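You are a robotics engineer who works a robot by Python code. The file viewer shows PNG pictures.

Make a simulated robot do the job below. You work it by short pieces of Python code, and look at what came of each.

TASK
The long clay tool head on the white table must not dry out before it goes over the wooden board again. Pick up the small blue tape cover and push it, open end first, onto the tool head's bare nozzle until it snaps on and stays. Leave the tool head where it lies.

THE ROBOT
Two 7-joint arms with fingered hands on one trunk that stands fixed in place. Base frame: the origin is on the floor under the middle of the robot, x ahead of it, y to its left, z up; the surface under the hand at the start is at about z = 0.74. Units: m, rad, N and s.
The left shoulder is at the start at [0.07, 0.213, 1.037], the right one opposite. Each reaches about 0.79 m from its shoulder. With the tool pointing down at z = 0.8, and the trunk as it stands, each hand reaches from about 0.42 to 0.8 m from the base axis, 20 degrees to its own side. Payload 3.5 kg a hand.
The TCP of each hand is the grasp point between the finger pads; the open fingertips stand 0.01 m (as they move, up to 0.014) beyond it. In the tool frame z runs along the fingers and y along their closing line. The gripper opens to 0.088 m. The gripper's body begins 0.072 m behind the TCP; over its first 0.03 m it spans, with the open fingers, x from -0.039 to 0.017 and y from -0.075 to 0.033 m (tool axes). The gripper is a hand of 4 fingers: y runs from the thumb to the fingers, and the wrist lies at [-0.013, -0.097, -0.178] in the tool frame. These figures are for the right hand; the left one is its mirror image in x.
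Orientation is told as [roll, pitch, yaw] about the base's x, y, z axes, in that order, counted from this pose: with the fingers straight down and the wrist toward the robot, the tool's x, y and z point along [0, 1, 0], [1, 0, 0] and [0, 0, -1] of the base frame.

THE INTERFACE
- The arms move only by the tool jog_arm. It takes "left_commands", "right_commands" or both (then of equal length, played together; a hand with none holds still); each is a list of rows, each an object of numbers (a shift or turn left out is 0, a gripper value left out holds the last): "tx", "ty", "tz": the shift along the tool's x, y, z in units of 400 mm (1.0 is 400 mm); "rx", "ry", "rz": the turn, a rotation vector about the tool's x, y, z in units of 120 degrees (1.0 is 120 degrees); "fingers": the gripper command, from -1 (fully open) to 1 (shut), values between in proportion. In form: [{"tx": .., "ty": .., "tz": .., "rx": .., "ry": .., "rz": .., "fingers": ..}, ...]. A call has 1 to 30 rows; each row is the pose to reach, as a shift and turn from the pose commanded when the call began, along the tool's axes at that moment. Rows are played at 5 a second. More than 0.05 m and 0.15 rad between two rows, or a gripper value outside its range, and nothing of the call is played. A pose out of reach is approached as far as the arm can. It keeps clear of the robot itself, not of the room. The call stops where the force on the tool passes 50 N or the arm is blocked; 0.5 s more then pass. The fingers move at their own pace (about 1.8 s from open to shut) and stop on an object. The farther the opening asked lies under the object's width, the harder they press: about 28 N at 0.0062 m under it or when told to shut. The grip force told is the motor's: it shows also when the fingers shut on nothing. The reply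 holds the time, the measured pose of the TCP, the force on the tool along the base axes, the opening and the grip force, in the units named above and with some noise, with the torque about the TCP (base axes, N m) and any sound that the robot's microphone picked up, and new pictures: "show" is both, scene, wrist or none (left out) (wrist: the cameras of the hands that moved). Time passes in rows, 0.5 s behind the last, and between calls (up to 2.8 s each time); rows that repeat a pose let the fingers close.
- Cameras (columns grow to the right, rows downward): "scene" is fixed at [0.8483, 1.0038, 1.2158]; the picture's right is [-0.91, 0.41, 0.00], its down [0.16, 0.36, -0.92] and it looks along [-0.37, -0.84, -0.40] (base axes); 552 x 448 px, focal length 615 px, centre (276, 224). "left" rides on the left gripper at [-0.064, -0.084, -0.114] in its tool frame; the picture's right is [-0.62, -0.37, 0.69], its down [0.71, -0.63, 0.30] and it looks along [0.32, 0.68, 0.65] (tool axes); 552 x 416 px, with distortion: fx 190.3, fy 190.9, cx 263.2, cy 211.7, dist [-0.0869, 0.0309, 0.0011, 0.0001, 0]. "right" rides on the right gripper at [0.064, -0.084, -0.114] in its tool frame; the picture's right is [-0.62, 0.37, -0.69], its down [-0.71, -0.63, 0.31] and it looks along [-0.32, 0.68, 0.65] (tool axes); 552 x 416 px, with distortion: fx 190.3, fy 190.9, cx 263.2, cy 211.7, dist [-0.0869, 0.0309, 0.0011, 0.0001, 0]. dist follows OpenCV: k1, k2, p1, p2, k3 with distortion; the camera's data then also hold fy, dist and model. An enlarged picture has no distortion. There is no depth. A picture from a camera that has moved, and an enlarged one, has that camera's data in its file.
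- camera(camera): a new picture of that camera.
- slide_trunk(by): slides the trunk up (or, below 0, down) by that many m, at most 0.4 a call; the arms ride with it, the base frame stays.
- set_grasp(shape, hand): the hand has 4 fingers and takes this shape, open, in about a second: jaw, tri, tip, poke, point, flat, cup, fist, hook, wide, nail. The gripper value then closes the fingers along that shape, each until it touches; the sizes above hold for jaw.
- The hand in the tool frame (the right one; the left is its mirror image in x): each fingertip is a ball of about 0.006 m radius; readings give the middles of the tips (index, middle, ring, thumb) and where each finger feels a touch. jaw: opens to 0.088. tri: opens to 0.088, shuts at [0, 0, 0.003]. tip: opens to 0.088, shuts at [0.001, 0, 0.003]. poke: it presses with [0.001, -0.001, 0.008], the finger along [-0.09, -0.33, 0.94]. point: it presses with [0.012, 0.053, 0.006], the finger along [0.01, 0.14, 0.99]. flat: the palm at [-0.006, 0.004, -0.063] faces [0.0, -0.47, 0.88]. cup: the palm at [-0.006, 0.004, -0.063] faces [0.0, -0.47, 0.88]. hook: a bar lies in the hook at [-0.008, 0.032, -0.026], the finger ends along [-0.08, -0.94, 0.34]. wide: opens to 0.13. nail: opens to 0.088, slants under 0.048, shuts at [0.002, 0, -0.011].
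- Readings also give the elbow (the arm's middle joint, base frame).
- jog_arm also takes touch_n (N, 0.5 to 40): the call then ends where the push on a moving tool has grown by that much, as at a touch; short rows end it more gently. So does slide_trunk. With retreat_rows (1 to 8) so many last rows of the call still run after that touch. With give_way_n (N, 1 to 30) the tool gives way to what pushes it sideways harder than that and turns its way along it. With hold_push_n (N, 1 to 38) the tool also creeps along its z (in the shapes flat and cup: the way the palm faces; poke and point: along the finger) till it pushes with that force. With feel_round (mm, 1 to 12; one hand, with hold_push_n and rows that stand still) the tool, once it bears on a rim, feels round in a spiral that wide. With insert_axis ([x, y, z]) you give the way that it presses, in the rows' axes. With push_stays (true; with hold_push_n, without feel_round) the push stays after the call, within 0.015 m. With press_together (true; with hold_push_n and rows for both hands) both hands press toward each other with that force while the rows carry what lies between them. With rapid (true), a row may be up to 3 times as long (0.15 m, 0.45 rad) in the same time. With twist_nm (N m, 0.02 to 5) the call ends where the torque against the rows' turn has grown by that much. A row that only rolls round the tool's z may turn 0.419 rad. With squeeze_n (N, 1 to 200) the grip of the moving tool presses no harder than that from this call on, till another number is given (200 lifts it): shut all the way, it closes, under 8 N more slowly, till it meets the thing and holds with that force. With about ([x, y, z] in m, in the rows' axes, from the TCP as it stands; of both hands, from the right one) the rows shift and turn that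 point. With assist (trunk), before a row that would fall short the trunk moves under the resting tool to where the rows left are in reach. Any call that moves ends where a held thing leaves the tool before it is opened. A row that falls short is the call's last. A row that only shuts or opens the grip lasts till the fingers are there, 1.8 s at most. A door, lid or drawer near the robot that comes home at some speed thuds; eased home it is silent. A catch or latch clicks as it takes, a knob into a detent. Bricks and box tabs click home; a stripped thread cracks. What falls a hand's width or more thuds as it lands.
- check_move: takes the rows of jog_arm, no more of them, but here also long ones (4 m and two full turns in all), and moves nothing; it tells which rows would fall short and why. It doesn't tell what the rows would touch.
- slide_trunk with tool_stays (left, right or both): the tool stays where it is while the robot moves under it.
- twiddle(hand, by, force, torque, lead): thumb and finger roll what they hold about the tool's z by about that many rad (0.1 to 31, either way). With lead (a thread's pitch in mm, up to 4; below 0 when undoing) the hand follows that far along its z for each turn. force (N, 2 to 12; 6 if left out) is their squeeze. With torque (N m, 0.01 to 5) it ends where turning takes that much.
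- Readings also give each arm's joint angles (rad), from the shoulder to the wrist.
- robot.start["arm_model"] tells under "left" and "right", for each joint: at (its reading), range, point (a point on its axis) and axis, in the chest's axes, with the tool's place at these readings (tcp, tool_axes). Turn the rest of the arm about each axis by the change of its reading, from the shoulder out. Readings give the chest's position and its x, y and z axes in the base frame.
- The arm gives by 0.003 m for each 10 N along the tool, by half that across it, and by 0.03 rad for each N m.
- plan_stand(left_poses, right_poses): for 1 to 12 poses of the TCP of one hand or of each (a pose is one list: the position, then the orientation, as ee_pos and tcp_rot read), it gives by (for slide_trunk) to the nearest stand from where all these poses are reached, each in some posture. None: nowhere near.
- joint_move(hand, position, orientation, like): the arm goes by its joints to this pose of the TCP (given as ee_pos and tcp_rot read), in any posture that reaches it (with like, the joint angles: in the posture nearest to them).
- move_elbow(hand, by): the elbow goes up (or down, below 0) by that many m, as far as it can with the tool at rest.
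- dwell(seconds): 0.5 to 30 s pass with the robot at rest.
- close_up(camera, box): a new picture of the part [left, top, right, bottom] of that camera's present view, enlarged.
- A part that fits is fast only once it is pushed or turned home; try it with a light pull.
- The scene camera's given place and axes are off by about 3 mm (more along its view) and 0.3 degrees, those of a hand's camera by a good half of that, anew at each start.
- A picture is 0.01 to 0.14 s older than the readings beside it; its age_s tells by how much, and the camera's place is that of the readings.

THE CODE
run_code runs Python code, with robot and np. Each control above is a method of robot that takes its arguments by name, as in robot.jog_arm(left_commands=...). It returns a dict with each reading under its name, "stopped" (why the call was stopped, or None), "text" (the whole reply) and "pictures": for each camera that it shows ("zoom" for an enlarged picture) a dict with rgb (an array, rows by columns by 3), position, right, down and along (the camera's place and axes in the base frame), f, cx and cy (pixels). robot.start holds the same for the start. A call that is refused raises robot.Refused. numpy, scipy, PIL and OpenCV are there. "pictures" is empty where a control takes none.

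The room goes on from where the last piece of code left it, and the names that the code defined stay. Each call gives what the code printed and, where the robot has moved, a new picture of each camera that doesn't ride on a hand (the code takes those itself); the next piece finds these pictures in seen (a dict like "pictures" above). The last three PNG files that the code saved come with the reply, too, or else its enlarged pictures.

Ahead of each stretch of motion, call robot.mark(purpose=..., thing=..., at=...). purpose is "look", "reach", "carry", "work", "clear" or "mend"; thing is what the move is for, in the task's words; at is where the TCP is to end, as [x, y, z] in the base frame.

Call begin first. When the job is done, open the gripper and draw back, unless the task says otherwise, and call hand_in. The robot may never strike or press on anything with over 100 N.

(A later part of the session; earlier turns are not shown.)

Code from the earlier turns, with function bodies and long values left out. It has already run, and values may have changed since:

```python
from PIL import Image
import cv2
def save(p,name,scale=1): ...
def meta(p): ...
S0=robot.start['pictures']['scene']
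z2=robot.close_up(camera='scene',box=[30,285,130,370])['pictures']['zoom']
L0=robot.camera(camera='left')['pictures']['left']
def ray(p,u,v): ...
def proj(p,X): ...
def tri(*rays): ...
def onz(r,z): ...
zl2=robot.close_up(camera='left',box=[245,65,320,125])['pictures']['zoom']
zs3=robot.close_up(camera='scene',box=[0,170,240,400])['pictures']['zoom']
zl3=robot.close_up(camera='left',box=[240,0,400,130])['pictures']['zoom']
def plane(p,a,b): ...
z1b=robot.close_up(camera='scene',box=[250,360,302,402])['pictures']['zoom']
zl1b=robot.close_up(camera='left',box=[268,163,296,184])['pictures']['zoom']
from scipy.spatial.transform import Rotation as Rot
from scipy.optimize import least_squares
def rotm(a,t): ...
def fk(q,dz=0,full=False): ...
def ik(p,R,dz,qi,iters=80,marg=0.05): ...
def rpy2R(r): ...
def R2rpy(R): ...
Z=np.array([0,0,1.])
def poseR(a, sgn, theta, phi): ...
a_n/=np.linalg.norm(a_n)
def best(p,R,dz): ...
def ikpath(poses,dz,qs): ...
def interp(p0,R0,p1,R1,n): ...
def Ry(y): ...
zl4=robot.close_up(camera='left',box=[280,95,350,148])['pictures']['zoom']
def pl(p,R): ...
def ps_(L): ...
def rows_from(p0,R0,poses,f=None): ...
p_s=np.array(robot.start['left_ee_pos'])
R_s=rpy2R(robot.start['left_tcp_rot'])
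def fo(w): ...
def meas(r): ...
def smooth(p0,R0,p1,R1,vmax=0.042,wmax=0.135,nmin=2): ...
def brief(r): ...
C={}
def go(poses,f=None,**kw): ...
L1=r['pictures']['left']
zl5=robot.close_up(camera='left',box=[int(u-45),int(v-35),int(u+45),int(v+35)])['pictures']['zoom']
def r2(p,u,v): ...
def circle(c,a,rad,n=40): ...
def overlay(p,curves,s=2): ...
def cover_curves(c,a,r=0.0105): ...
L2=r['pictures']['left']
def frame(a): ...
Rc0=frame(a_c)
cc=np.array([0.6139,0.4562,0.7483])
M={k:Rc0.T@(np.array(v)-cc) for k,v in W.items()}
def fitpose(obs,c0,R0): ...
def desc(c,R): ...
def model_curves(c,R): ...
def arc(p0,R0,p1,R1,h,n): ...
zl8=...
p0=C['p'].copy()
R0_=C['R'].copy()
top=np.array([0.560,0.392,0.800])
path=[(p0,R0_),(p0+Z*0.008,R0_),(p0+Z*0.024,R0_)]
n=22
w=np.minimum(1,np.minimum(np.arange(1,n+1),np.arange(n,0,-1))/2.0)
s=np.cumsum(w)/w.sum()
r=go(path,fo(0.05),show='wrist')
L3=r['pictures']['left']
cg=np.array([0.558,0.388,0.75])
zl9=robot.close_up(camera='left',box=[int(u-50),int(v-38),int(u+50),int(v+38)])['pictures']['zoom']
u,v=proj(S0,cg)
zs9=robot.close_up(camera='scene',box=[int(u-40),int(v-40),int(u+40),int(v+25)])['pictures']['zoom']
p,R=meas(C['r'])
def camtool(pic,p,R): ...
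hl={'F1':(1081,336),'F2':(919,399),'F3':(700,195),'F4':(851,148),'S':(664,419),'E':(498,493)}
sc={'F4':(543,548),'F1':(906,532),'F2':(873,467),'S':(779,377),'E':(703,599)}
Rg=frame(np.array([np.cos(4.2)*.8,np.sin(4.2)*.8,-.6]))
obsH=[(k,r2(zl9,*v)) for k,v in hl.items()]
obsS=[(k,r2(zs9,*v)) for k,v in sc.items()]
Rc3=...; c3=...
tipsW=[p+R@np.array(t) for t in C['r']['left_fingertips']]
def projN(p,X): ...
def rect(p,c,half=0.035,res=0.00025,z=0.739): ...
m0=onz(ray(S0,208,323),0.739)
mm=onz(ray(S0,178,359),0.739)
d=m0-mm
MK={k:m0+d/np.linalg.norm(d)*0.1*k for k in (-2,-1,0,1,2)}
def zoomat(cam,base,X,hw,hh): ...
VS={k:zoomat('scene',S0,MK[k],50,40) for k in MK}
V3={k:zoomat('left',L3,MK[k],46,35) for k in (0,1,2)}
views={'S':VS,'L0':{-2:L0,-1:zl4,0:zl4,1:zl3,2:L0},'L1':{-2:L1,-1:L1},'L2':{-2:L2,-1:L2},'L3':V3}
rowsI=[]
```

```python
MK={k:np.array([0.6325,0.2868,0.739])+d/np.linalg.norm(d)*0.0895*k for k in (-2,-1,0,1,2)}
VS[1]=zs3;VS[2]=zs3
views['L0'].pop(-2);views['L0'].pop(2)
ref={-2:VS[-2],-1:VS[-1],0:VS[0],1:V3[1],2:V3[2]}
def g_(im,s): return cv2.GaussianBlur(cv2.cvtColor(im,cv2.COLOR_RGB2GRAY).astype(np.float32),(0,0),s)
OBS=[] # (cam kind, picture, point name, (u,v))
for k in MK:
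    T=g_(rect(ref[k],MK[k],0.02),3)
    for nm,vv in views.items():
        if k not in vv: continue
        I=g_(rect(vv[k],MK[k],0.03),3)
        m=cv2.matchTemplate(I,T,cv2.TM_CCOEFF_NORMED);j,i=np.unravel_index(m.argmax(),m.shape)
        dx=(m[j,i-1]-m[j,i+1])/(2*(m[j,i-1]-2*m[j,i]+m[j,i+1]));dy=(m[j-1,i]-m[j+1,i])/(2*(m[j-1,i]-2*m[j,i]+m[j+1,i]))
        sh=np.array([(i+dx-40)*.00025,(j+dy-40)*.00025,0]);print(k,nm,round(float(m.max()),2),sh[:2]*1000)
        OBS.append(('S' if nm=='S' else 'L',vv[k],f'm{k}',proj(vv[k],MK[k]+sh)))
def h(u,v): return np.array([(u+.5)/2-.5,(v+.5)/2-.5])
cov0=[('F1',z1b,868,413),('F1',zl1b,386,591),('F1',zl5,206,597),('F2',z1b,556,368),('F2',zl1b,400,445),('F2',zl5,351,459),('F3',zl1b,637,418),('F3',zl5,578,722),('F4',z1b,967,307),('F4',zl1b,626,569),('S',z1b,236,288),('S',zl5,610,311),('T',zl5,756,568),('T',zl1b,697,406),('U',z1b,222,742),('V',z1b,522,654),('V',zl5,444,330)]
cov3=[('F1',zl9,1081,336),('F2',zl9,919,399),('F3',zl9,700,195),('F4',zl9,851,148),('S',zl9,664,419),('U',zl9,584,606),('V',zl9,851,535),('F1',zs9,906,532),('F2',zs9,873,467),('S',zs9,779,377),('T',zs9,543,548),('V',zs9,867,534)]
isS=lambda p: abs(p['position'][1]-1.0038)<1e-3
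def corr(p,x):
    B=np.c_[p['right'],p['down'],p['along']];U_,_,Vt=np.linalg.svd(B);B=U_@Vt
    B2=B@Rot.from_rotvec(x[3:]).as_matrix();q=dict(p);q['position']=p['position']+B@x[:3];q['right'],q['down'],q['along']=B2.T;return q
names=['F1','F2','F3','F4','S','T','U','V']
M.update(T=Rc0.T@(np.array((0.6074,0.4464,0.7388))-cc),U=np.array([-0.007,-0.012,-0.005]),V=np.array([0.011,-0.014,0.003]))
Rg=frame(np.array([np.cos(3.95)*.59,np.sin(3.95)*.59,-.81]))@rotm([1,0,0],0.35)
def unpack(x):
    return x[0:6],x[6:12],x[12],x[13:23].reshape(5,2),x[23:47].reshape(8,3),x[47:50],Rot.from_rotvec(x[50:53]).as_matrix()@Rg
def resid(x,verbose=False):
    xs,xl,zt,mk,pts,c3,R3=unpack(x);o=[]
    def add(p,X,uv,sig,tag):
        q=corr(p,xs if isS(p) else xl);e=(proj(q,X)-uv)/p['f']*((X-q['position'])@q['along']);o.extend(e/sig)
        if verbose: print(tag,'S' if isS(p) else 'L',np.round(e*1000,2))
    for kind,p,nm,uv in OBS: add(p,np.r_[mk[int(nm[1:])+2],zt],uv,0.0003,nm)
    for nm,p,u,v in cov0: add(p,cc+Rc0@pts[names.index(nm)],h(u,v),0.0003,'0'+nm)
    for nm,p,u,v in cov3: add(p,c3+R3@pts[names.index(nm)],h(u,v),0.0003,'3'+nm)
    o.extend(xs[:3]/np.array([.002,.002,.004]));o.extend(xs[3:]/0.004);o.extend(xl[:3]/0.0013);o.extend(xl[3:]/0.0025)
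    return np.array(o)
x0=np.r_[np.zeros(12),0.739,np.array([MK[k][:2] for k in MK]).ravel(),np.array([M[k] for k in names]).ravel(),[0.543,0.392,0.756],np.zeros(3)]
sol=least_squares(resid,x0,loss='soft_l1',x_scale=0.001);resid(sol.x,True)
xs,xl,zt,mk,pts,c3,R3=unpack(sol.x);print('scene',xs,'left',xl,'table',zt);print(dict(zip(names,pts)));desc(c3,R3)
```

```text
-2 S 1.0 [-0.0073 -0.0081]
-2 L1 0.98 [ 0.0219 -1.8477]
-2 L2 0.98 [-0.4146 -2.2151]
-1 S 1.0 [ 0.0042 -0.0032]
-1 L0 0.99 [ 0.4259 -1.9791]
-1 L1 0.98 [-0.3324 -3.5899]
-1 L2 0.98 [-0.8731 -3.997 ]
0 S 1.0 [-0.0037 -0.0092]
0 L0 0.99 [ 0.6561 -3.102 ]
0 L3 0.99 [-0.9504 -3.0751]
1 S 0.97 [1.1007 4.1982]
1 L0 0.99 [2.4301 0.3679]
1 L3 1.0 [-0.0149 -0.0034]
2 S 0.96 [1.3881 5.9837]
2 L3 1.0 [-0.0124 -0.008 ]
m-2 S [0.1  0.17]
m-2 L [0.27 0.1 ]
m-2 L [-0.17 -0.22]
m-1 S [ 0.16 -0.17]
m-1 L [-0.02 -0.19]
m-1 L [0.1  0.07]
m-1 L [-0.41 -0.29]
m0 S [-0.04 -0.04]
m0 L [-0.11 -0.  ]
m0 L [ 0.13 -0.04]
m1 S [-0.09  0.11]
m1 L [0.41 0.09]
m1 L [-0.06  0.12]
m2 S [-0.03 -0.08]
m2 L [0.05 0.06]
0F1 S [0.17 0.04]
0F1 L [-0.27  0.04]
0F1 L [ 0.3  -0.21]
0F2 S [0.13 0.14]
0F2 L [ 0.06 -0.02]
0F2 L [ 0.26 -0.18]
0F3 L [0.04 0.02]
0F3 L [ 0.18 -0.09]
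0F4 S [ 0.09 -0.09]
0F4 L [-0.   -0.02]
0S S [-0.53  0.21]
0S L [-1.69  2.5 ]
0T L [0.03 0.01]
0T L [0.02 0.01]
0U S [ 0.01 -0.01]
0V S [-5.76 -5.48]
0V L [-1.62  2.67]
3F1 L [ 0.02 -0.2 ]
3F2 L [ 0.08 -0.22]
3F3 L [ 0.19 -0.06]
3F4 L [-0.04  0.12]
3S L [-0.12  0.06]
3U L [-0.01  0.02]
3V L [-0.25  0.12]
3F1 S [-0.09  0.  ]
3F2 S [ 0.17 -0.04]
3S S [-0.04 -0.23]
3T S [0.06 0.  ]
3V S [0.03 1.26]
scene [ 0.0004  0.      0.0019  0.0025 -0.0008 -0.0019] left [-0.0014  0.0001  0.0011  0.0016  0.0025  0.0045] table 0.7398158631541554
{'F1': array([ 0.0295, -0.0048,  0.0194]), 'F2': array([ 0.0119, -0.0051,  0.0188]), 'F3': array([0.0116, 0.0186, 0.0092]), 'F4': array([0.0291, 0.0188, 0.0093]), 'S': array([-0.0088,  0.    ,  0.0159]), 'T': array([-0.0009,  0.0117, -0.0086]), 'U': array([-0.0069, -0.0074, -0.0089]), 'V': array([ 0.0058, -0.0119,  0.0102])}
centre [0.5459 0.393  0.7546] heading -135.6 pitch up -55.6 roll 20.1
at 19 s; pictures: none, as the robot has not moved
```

```python
cov0=[c for c in cov0 if not (c[0]=='V' or (c[0]=='S' and c[1] is zl5))]
sol=least_squares(resid,sol.x,loss='soft_l1',x_scale=0.001)
xs,xl,zt,mk,pts,c3,R3=unpack(sol.x);print('scene',xs,'left',xl,'table',zt);print(dict(zip(names,pts)));desc(c3,R3)
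K=lambda p: corr(p,xs if isS(p) else xl)
def onplane(p,uv,c,R,x):
    o,d_=ray(K(p),*h(*uv));o=R.T@(o-c);d_=R.T@d_;return o+d_*(x-o[0])/d_[0]
def circfit(P):
    P=np.array(P)[:,1:];A=np.c_[2*P,np.ones(len(P))];s=np.linalg.lstsq(A,(P**2).sum(1),rcond=None)[0];return s[:2],np.sqrt(s[2]+s[0]**2+s[1]**2)
P=[onplane(zl9,uv,c3,R3,0.0118) for uv in [(919,399),(885,314),(823,243),(757,208),(700,195)]];print(np.array(P),circfit(P))
P=[onplane(zl9,uv,c3,R3,0.0293) for uv in [(1081,336),(1046,260),(983,192),(913,153),(851,148)]];print(np.array(P),circfit(P))
P=[onplane(zl1b,uv,cc,Rc0,0.0293) for uv in [(386,591),(428,568),(490,555),(562,555),(626,569)]];print(np.array(P),circfit(P))
```

```text
scene [ 0.0006 -0.0005  0.0017  0.0018 -0.0007 -0.0018] left [-0.0008  0.0001  0.0012  0.0017  0.0017  0.005 ] table 0.7395968316044165
{'F1': array([ 0.0296, -0.0046,  0.0192]), 'F2': array([ 0.012 , -0.0049,  0.0187]), 'F3': array([0.0116, 0.0187, 0.009 ]), 'F4': array([0.0292, 0.019 , 0.0091]), 'S': array([-0.0081,  0.0004,  0.0159]), 'T': array([-0.0011,  0.0117, -0.0089]), 'U': array([-0.0067, -0.0073, -0.009 ]), 'V': array([ 0.0054, -0.0114,  0.0113])}
centre [0.5457 0.3932 0.7546] heading -135.5 pitch up -55.1 roll 21.0
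[[ 0.0118 -0.0049  0.0189]
 [ 0.0118  0.0017  0.0207]
 [ 0.0118  0.009   0.0188]
 [ 0.0118  0.0147  0.0142]
 [ 0.0118  0.0189  0.0087]] (array([0.0017, 0.0023]), np.float64(0.01808083442576227))
[[ 0.0293 -0.0047  0.0195]
 [ 0.0293  0.0016  0.0209]
 [ 0.0293  0.0089  0.0192]
 [ 0.0293  0.0152  0.015 ]
 [ 0.0293  0.019   0.0089]] (array([0.0018, 0.0023]), np.float64(0.01842688677600341))
[[ 0.0293 -0.0046  0.0189]
 [ 0.0293  0.0022  0.0203]
 [ 0.0293  0.0093  0.019 ]
 [ 0.0293  0.0155  0.0151]
 [ 0.0293  0.0192  0.0093]] (array([0.0026, 0.0022]), np.float64(0.0181410756046542))
at 19 s; pictures: none, as the robot has not moved
```

```python
off=np.array([0,0.0017,0.0019]); Rr=rotm([1,0,0],np.radians(-22))  # model z through the flap's middle
M={k:Rr.T@(v-off) for k,v in zip(names,pts)}
cA,RA=cc+Rc0@off,Rc0@Rr; cB,RB=c3+R3@off,R3@Rr
print(M);desc(cA,RA);desc(cB,RB)
def model_curves(c,R):
    a=R[:,0];return [(circle(c+a*0.0115,a,0.0102),'red'),(circle(c,a,0.0095),'yellow'),(circle(c-a*0.011,a,0.008),'lime'),([c-a*.0145,c+a*.03],'white'),([c+R@M[k] for k in ('F1','F2','F3','F4','F1')],'magenta')]
a=overlay(K(z1b),model_curves(cA,RA));b=overlay(K(zl5),model_curves(cA,RA))
a.save('o0.png');
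c_=overlay(K(zl9),model_curves(cB,RB)+[(circle(t,t-zl9['position'],0.006),'cyan') for t in tipsW]);c_.save('o1.png')
overlay(K(zs9),model_curves(cB,RB)+[(circle(t,t-zs9['position'],0.006),'cyan') for t in tipsW]).save('o2.png')
```

```text
{'F1': array([ 0.0296, -0.0124,  0.0137]), 'F2': array([ 0.012 , -0.0124,  0.0131]), 'F3': array([0.0116, 0.0131, 0.013 ]), 'F4': array([0.0292, 0.0133, 0.0131]), 'S': array([-0.0081, -0.0064,  0.0125]), 'T': array([-0.0011,  0.0133, -0.0063]), 'U': array([-0.0067, -0.0042, -0.0135]), 'V': array([ 0.0054, -0.0157,  0.0038])}
centre [0.6128 0.4549 0.7502] heading 140.0 pitch up 0.0 roll -22.0
centre [0.5449 0.3912 0.7559] heading -135.5 pitch up -55.1 roll -1.0
at 19 s; pictures: o0.png, o1.png, o2.png
```

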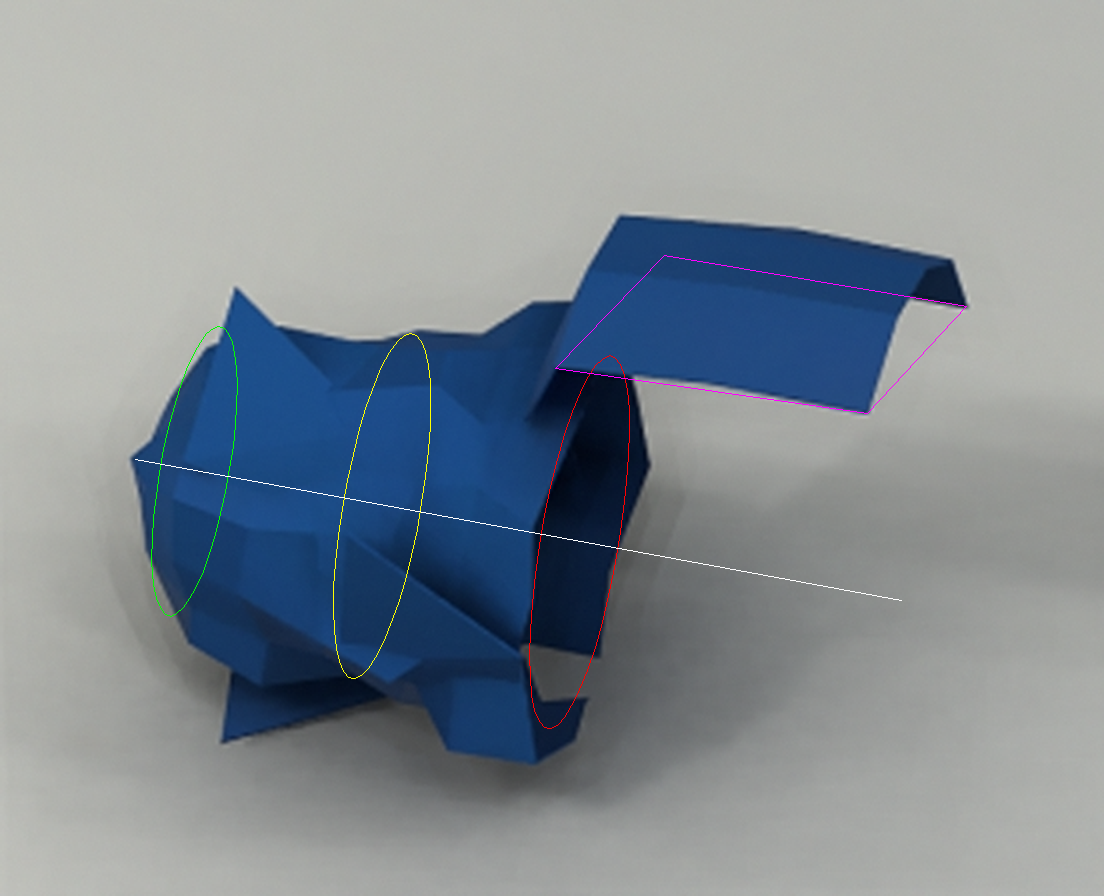

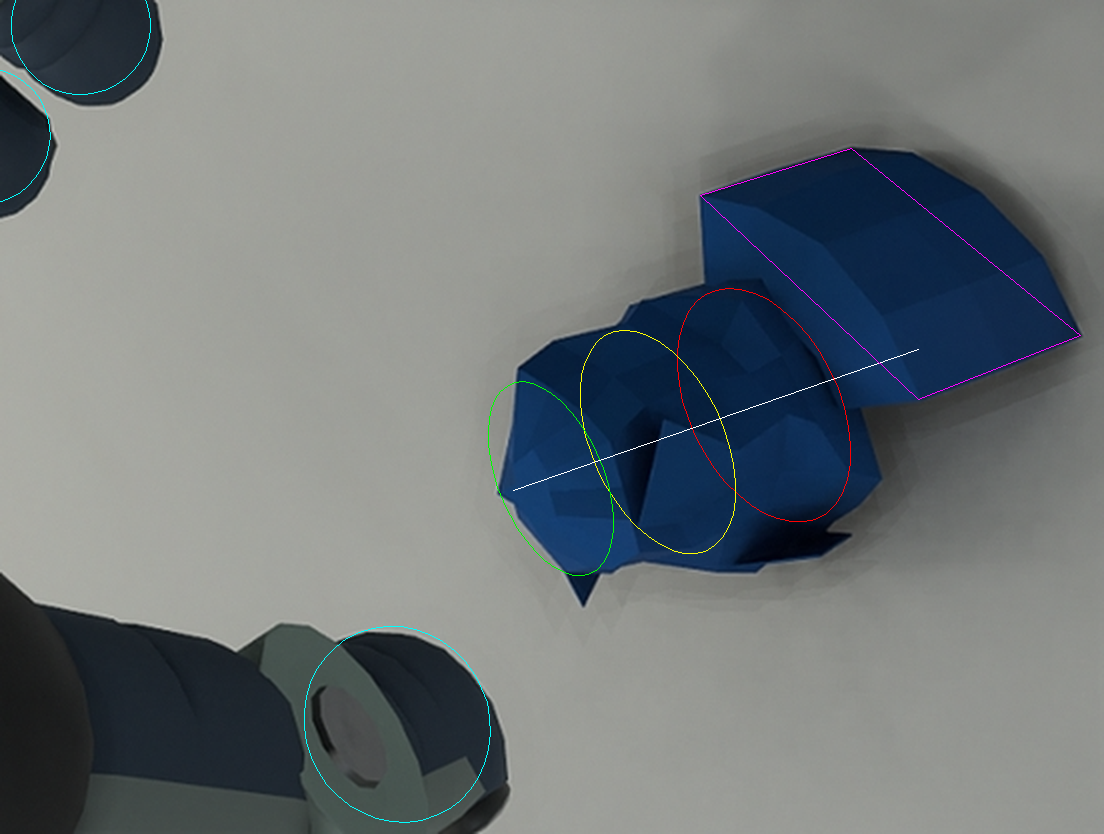

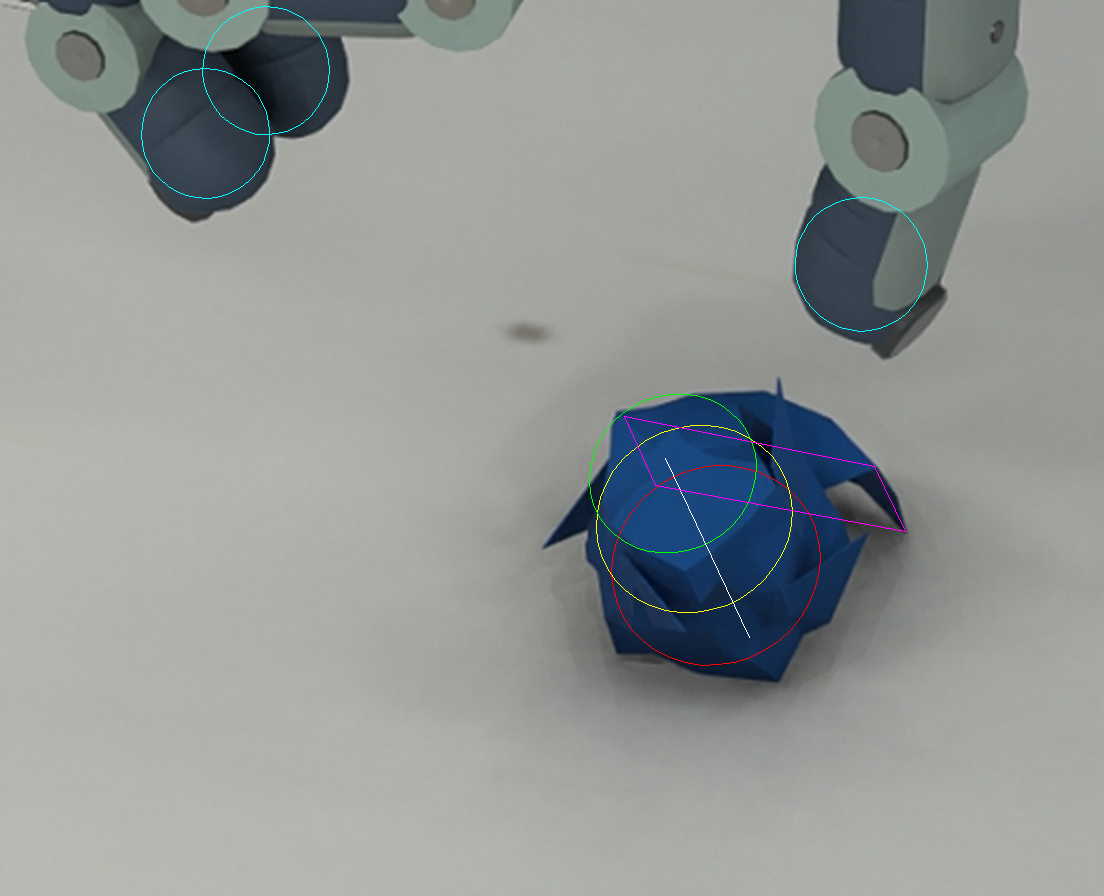

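```python
Bm=np.array([[-0.6208,-0.3685,0.692],[0.7142,-0.6302,0.3052],[0.3239,0.6835,0.6544]]).T;U_,_,Vt=np.linalg.svd(Bm);Bm=U_@Vt
tm=np.array([-0.0637,-0.0839,-0.1141])
def toolpose(pic):
    B=np.c_[pic['right'],pic['down'],pic['along']];U_,_,Vt=np.linalg.svd(B);R=U_@Vt@Bm.T
    return pic['position']-R@tm,R
for pic in (L0,L1,L2,zl8,L3):
    p,R=toolpose(pic);print(p,R2rpy(R))
print(C['p'],R2rpy(C['R']))
# nozzle with corrected cameras
tipN,e=tri(ray(K(z2),360,363),ray(K(zl2),188,347));print(tipN,e)
pl_=[plane(K(zl3),(146,250),(263,48)),plane(K(zl3),(205,298),(333,92)),plane(K(zs3),(23,180),(79,292)),plane(K(zs3),(100,143),(171,236))]
print(np.linalg.svd(np.array([n for o,n in pl_]))[2][-1])
aB=RB[:,0];TH=np.radians(12)
RG=poseR(aB,-1,TH,0);print(RG,R2rpy(RG))
G2=cB+aB*0.0015-RG@np.array([0,-0.0005,0.0035]);print(G2)
preG=G2-RG[:,2]*0.035
p,R=toolpose(L3)
RP=poseR(a_n,-1,TH,np.radians(-45))
keys=[(preG,RG),(G2,RG),(G2+Z*.04,RG),(tipN-a_n*.05,RP),(tipN+a_n*.014,RP)]
print(robot.check_move(left_commands=rows_from(p,R,keys))['text'])
q=np.array(C['r']['left_joint angles']);kk=[(p,R)]+keys
for k in range(len(keys)):
    o=ikpath(interp(*kk[k],*kk[k+1],10),-0.1,q);q=o[-1][0];print(np.round(q,2),round(max(e for _,e in o)*1000,1),'elbow',fk(q,-0.1,True)[2][3],'cam',keys[k][0]+keys[k][1]@tm)
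```

```text
[0.3185 0.4639 0.9589] [-0.0019  0.0003  0.0003]
[0.614  0.4616 0.8018] [ 0.001  -0.0019  0.8729]
[0.6156 0.4552 0.752 ] [ 0.0027 -0.001   0.8717]
[0.5636 0.3929 0.7524] [-0.0005  0.0038  1.9163]
[0.5604 0.3913 0.8014] [-0.0003 -0.0053 -0.8743]
[0.56  0.392 0.8  ] [ 0.      0.     -0.8727]
[0.7937 0.3596 0.7823] [0.0006179260987497965, 0.0006179260987499011]
[-0.1537  0.9881 -0.0104]
[[ 0.5213  0.7008  0.487 ]
 [ 0.5121 -0.7134  0.4784]
 [ 0.6827  0.     -0.7307]] [ 0.7514  0.     -0.7943]
[0.5429 0.3885 0.7573]
every row is in reach
left fingertips at the last pose, as now bent (base frame): [[0.822, 0.342, 0.801], [0.821, 0.356, 0.8], [0.759, 0.37, 0.806], [0.777, 0.342, 0.756]]
[ 2.35 -0.06 -0.84  2.06 -1.    0.46 -1.39] 0.2 elbow [0.293  0.2165 1.1309] cam [0.3783 0.3444 0.8227]
[ 2.26  0.01 -0.81  1.94 -0.98  0.49 -1.37] 0.0 elbow [0.3095 0.2361 1.1086] cam [0.3954 0.3612 0.7971]
[ 2.35 -0.04 -0.86  1.95 -0.99  0.39 -1.33] 0.1 elbow [0.2923 0.2245 1.1314] cam [0.3954 0.3612 0.8371]
[ 1.7   0.43 -0.11  0.6  -0.48  0.32 -0.02] 0.2 elbow [0.3375 0.3394 0.9425] cam [0.6462 0.3479 0.8113]
[ 1.79  0.32 -0.07  0.79 -0.37  0.42 -0.05] 0.2 elbow [0.3484 0.3077 0.9691] cam [0.6561 0.2847 0.8113]
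at 19 s; pictures: scene
```

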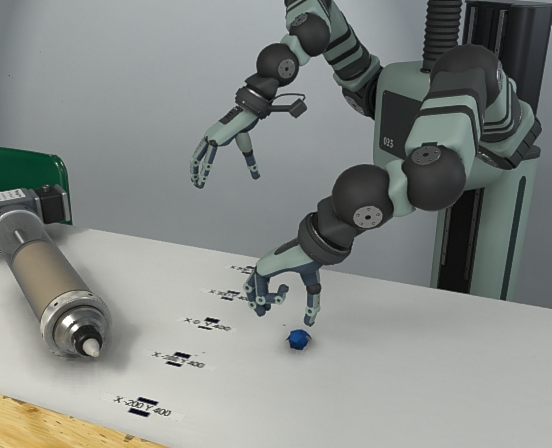

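```python
robot.mark(purpose='reach',thing='blue tape cover',at=[float(v) for v in G2])
r=robot.set_grasp(shape='tip',hand='left')
C['p']=C['p']+np.array([0.001,-0.001,0.001])
preG=G2-RG[:,2]*0.028
path=smooth(C['p'],C['R'],preG,RG)
r=go(path,fo(0.042),show='wrist');brief(r)
L4=robot.camera(camera='left')['pictures']['left']
p,R=toolpose(L4);print(p,R2rpy(R),preG)
zl10=zoomat('left',L4,cB,56,42);zs10=zoomat('scene',S0,cB+Z*.01,46,37)
tipsW=[p+R@np.array(t) for t in r['left_fingertips']]
for i,z_ in enumerate((zl10,zs10)): overlay(K(z_),model_curves(cB,RB)+[(circle(t,t-z_['position'],0.006),'cyan') for t in tipsW]).save(f'o{i}.png')
```

```text
stopped None
clock 21.7
left_ee_pos [0.5303, 0.3758, 0.7765]
left_tcp_rot [0.755, -0.001, -0.795]
left_force [-0.3, 0.2, 0.7]
left_wrist_torque [-0.01, 0.0, -0.05]
left_opening 0.0424
left_grip_force 0.0
left_fingertips [[-0.0002, 0.0267, 0.0028], [0.0071, -0.0023, -0.0402], [0.0212, -0.0061, -0.0479], [-0.0007, -0.0276, 0.0022]]
left_joint angles [2.335, -0.049, -0.838, 2.053, -1.014, 0.476, -1.41]
left joints allow a turn about the tool's z of: [1.571, -0.698]|chest position: [0.003, 0.0002, 0.9361]
[0.5297 0.375  0.7764] [ 0.7572  0.0001 -0.7957] [0.5293 0.3752 0.7777]
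at 22 s; pictures: scene, o0.png, o1.png
```

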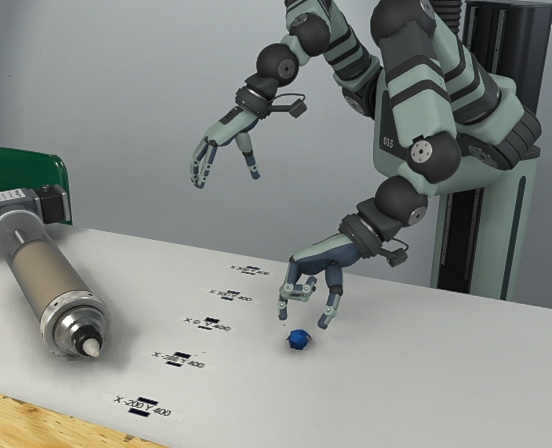

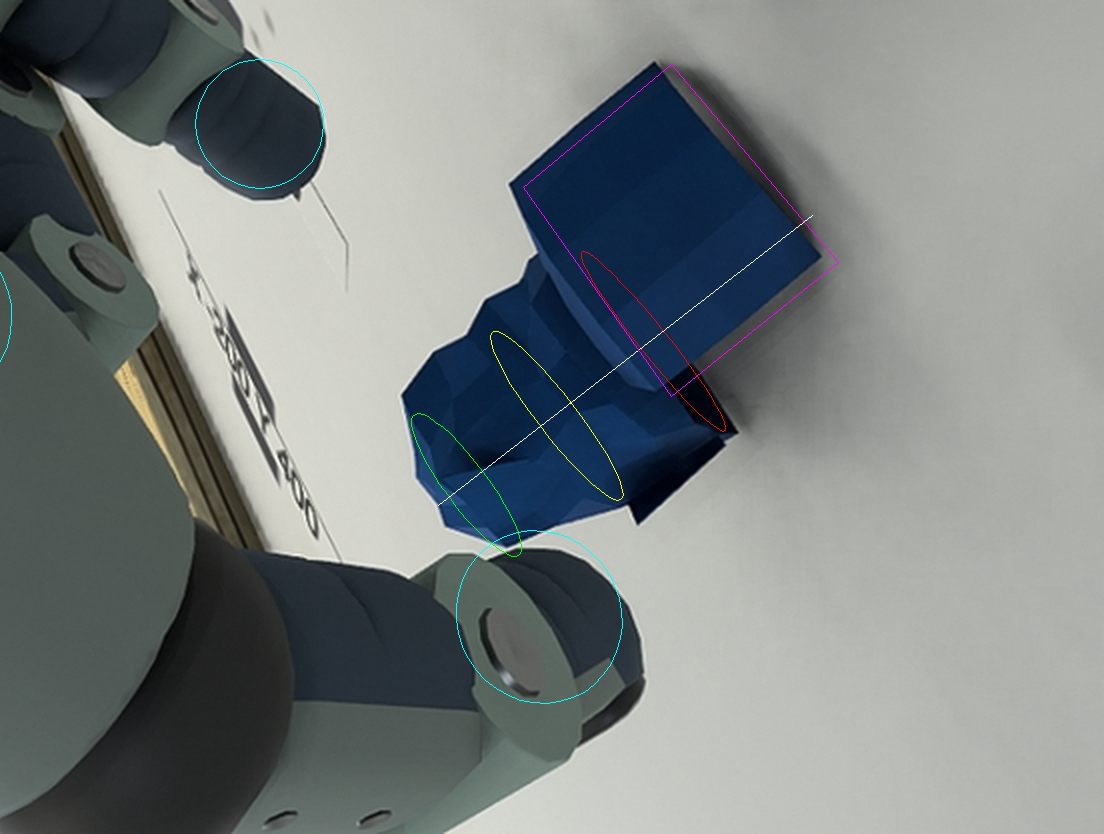

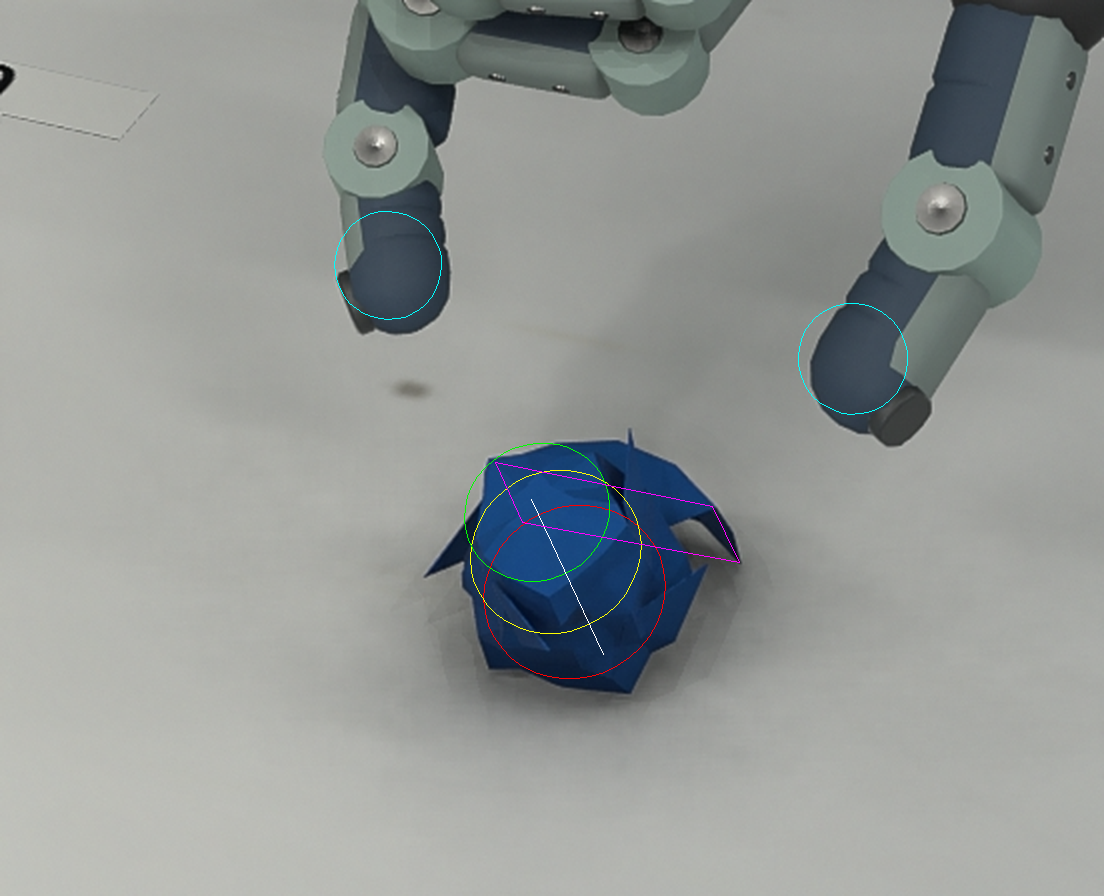

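```python
cov3+= [('F4',zl10,655,62),('F1',zl10,821,257),('F2',zl10,655,391),('F3',zl10,509,184),('V',zl10,637,524)]
sol=least_squares(resid,sol.x,loss='soft_l1',x_scale=0.001);print(np.sqrt(np.mean(sol.fun**2)))
xs,xl,zt,mk,pts,c3,R3=unpack(sol.x);print('scene',xs,'left',xl,'table',zt);print(dict(zip(names,pts)))
Fm=pts[:4];mid=Fm.mean(0)
off=np.array([0,0.0017,0.0019])+np.r_[0,(mid-np.array([0.0206,0.00705,0.0140]))[1:]]
M={k:Rr.T@(v-off) for k,v in zip(names,pts)};cB,RB=c3+R3@off,R3@Rr;desc(cB,RB);print(M)
print(np.round(resid(sol.x)[-22:-12]*0.3,2))
for i,z_ in enumerate((zl10,zs10)): overlay(K(z_),model_curves(cB,RB)+[(circle(t,t-z_['position'],0.006),'cyan') for t in tipsW]).save(f'o{i}.png')
print(R.T@(cB-p),R.T@RB[:,0])
```

```text
1.0261174433997082
scene [-0.0008 -0.0011  0.0019  0.0022  0.0008 -0.0026] left [-0.0008 -0.0002  0.0009  0.0023  0.0008  0.0048] table 0.7404559435651481
{'F1': array([ 0.0292, -0.0045,  0.02  ]), 'F2': array([ 0.0116, -0.0047,  0.0195]), 'F3': array([0.0112, 0.0188, 0.0099]), 'F4': array([0.0289, 0.0191, 0.01  ]), 'S': array([-0.0084,  0.0007,  0.0168]), 'T': array([-0.0015,  0.0117, -0.0083]), 'U': array([-0.007 , -0.0074, -0.008 ]), 'V': array([ 0.0031, -0.0113,  0.0122])}
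centre [0.5446 0.3905 0.7564] heading -134.8 pitch up -54.6 roll 0.1
{'F1': array([ 0.0292, -0.0123,  0.0137]), 'F2': array([ 0.0116, -0.0123,  0.0131]), 'F3': array([0.0112, 0.0131, 0.013 ]), 'F4': array([0.0289, 0.0133, 0.0132]), 'S': array([-0.0084, -0.0064,  0.0126]), 'T': array([-0.0015,  0.0132, -0.0065]), 'U': array([-0.007 , -0.0045, -0.0134]), 'V': array([ 0.0031, -0.0158,  0.0038])}
[ 0.47  0.21  0.63  0.51  0.59  0.57  0.45  0.56  1.05 -0.3 ]
[ 0.0019 -0.0007  0.0293] [-0.9808  0.0079  0.1951]
at 22 s; pictures: o0.png, o1.png
```

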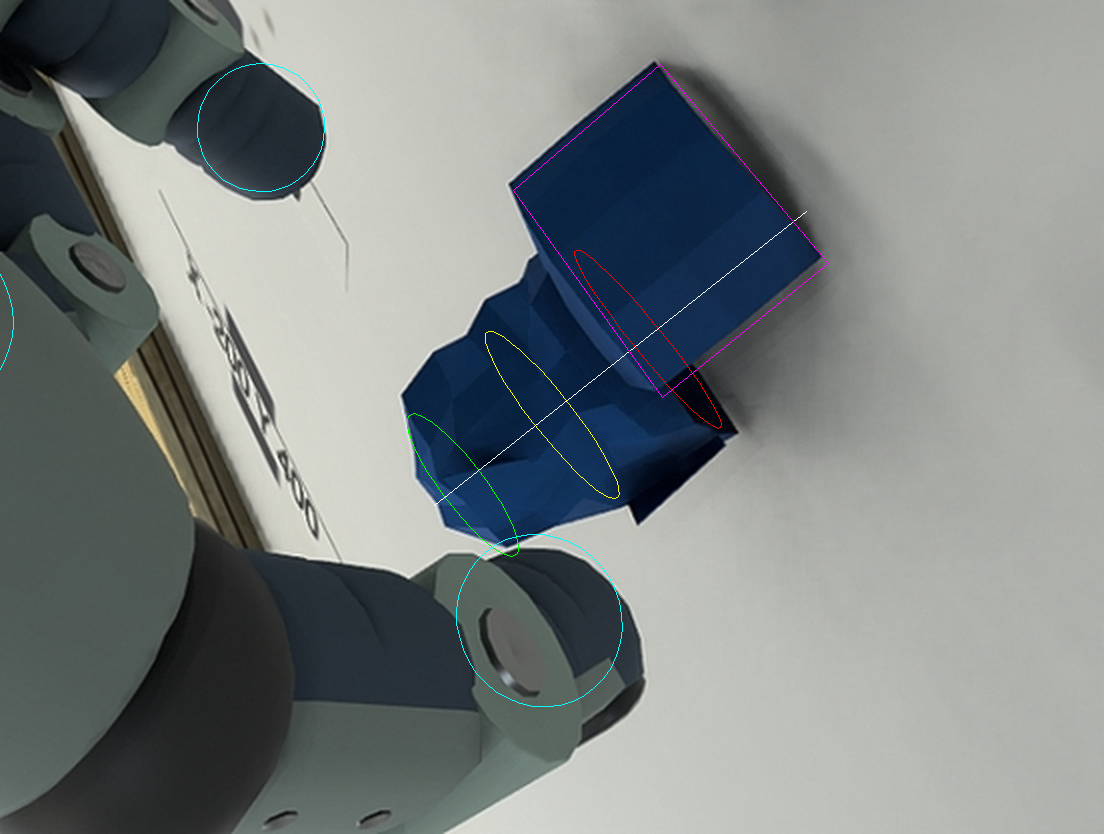

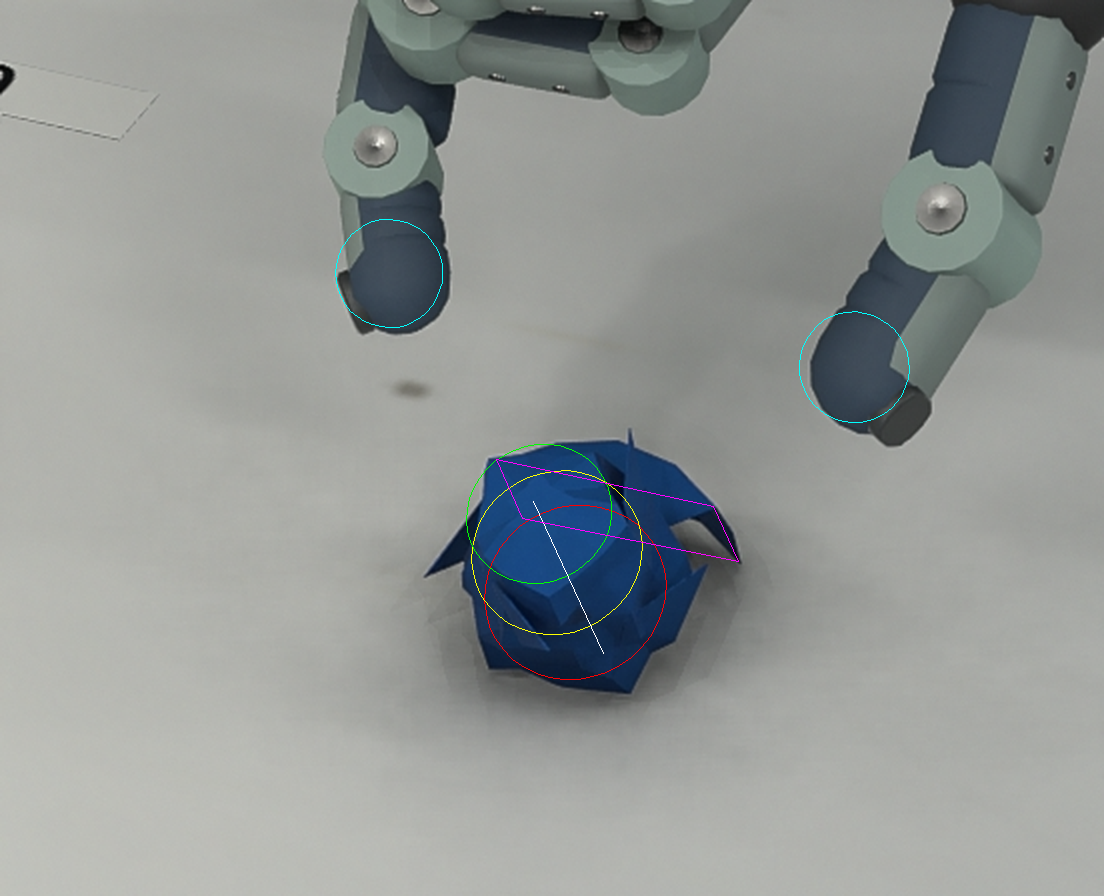

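```python
p1=C['p']+C['R']@np.array([0.0008,0.0,0.0260])
path=smooth(C['p'],C['R'],p1,C['R'],vmax=0.010);n=len(path)
r=go(path+[path[-1]],[fo(0.036)]*n+[1.0],squeeze_n=7,show='wrist');brief(r)
L5=robot.camera(camera='left')['pictures']['left']
p,R=toolpose(L5);print(p,R2rpy(R))
zl11=zoomat('left',L5,cB+RB[:,0]*.005,56,42);zs11=zoomat('scene',S0,cB,40,32)
tipsW=[p+R@np.array(t) for t in r['left_fingertips']]
for i,z_ in enumerate((zl11,zs11)): overlay(K(z_),model_curves(cB,RB)+[(circle(t,t-z_['position'],0.006),'cyan') for t in tipsW]).save(f'o{i}.png')
```

```text
stopped None
clock 24.1
left_ee_pos [0.5427, 0.3888, 0.7571]
left_tcp_rot [0.755, 0.0, -0.798]
left_force [1.0, 0.0, -0.1]
left_wrist_torque [-0.05, -0.01, 0.0]
left_opening 0.0168
left_grip_force 7.3
left_fingertips [[-0.0008, 0.0134, 0.003], [0.0071, -0.003, -0.041], [0.0207, -0.0056, -0.048], [-0.0005, -0.0165, 0.003]]
left_joint angles [2.269, 0.003, -0.819, 1.965, -0.993, 0.492, -1.391]
left_touch: [[-0.0006, 0.0096, 0.0033], -, -, [-0.0015, -0.0119, 0.0029]]|left joints allow a turn about the tool's z of: [2.094, -0.698]|chest position: [0.003, 0.0003, 0.9361]
[0.5428 0.3887 0.7572] [ 0.7584  0.0014 -0.7976]
at 24 s; pictures: scene, o0.png, o1.png
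```

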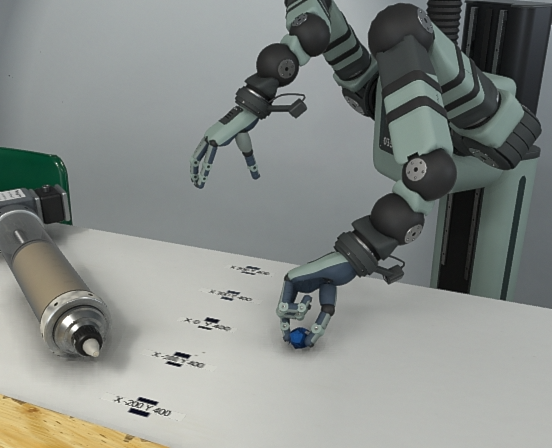

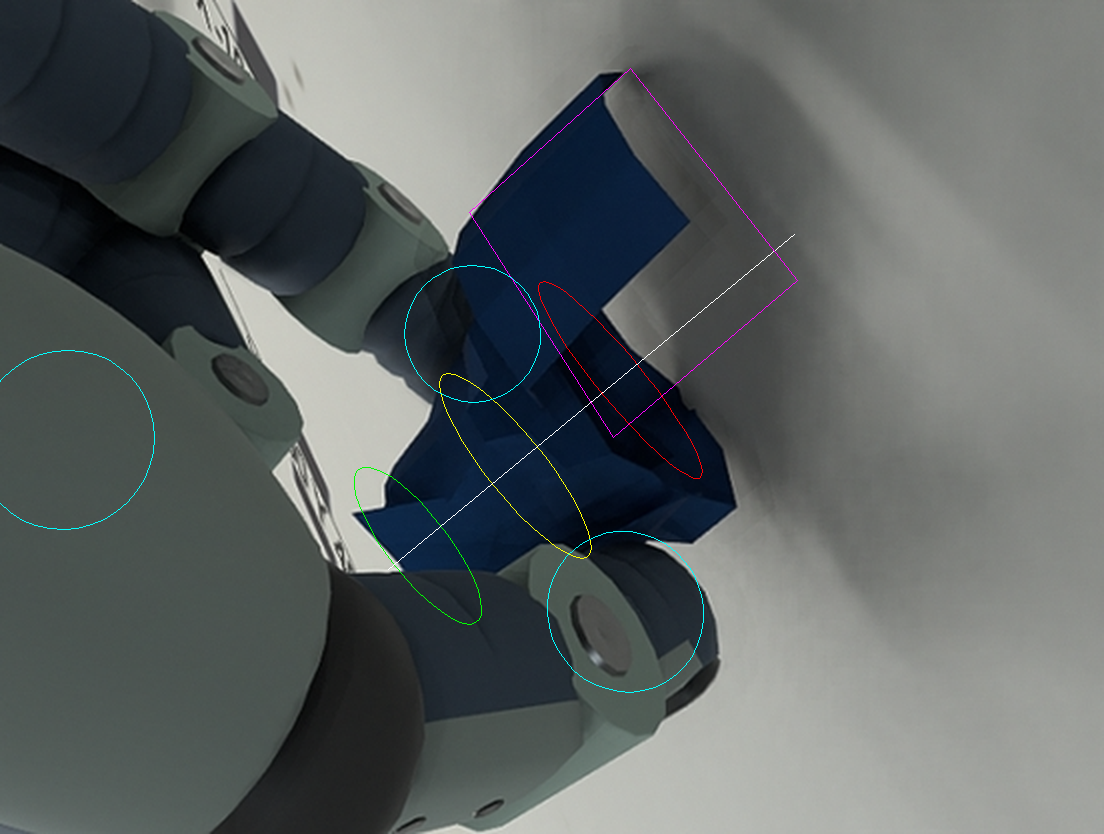

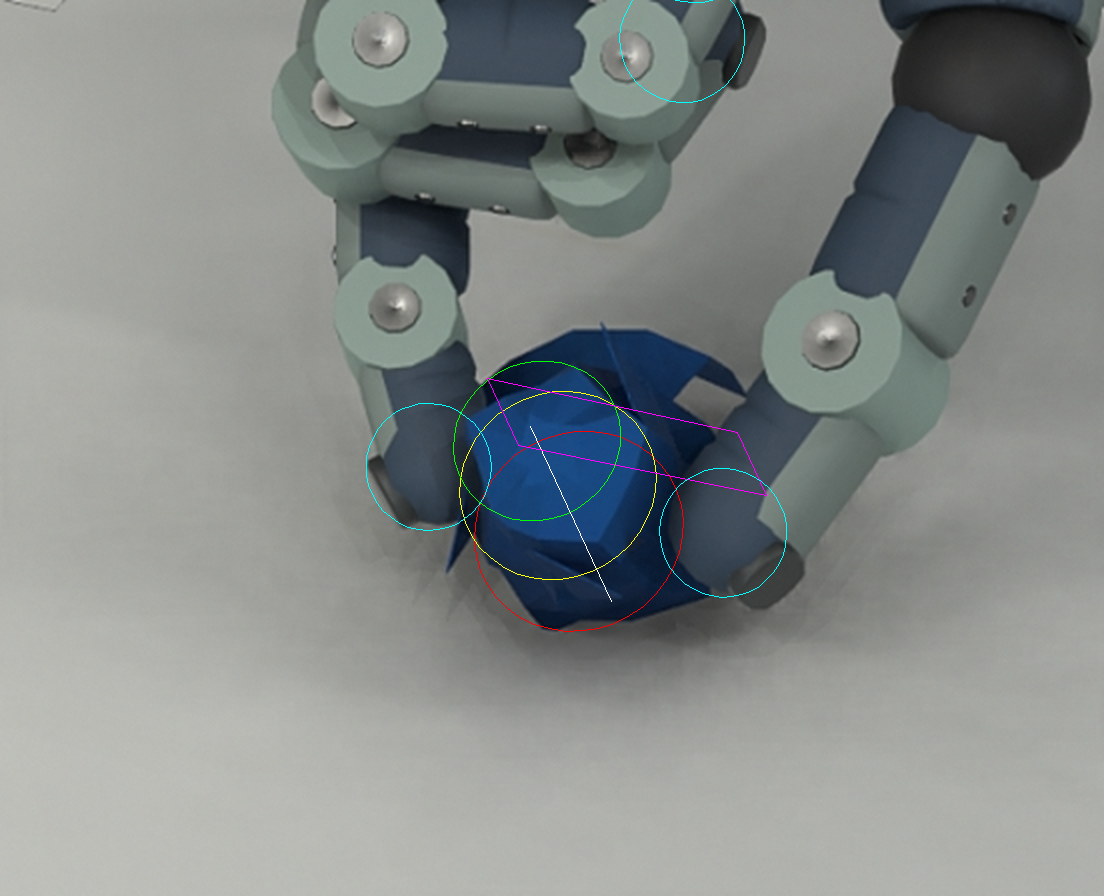

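```python
def rk(p,u,v): return ray(K(p),*h(u,v))
obs=[('F1',rk(zl11,689,221)),('F4',rk(zl11,627,71)),('S',rk(zl11,352,514)),('S',rk(zs11,603,323)),('T',rk(zs11,447,572)),('U',rk(zs11,622,599))]
c5,R5,e=fitpose(obs,cB,RB);print(e);desc(c5,R5);print(R.T@(c5-p),R.T@R5)
def pts_curves(c,R,z_): return [(circle(c+R@M[k],c-z_['position'],0.0005,8),'cyan') for k in M]
for i,z_ in enumerate((zl11,zs11)): overlay(K(z_),model_curves(c5,R5)+pts_curves(c5,R5,z_)).save(f'o{i}.png')
im=np.asarray(zl11['rgb']).astype(float);Image.fromarray(np.clip(255*(im/160)**0.6,0,255).astype(np.uint8)).resize((1104,834),Image.LANCZOS).save('o2.png')
```

```text
[0.0003 0.0003 0.0003 0.0001 0.0002 0.0002]
centre [0.543  0.3913 0.7563] heading -136.9 pitch up -46.2 roll -23.7
[ 0.0008 -0.0017  0.002 ] [[-0.9987  0.0067 -0.0502]
 [-0.0133  0.9216  0.388 ]
 [ 0.0489  0.3882 -0.9203]]
at 24 s; pictures: o0.png, o1.png, o2.png
```

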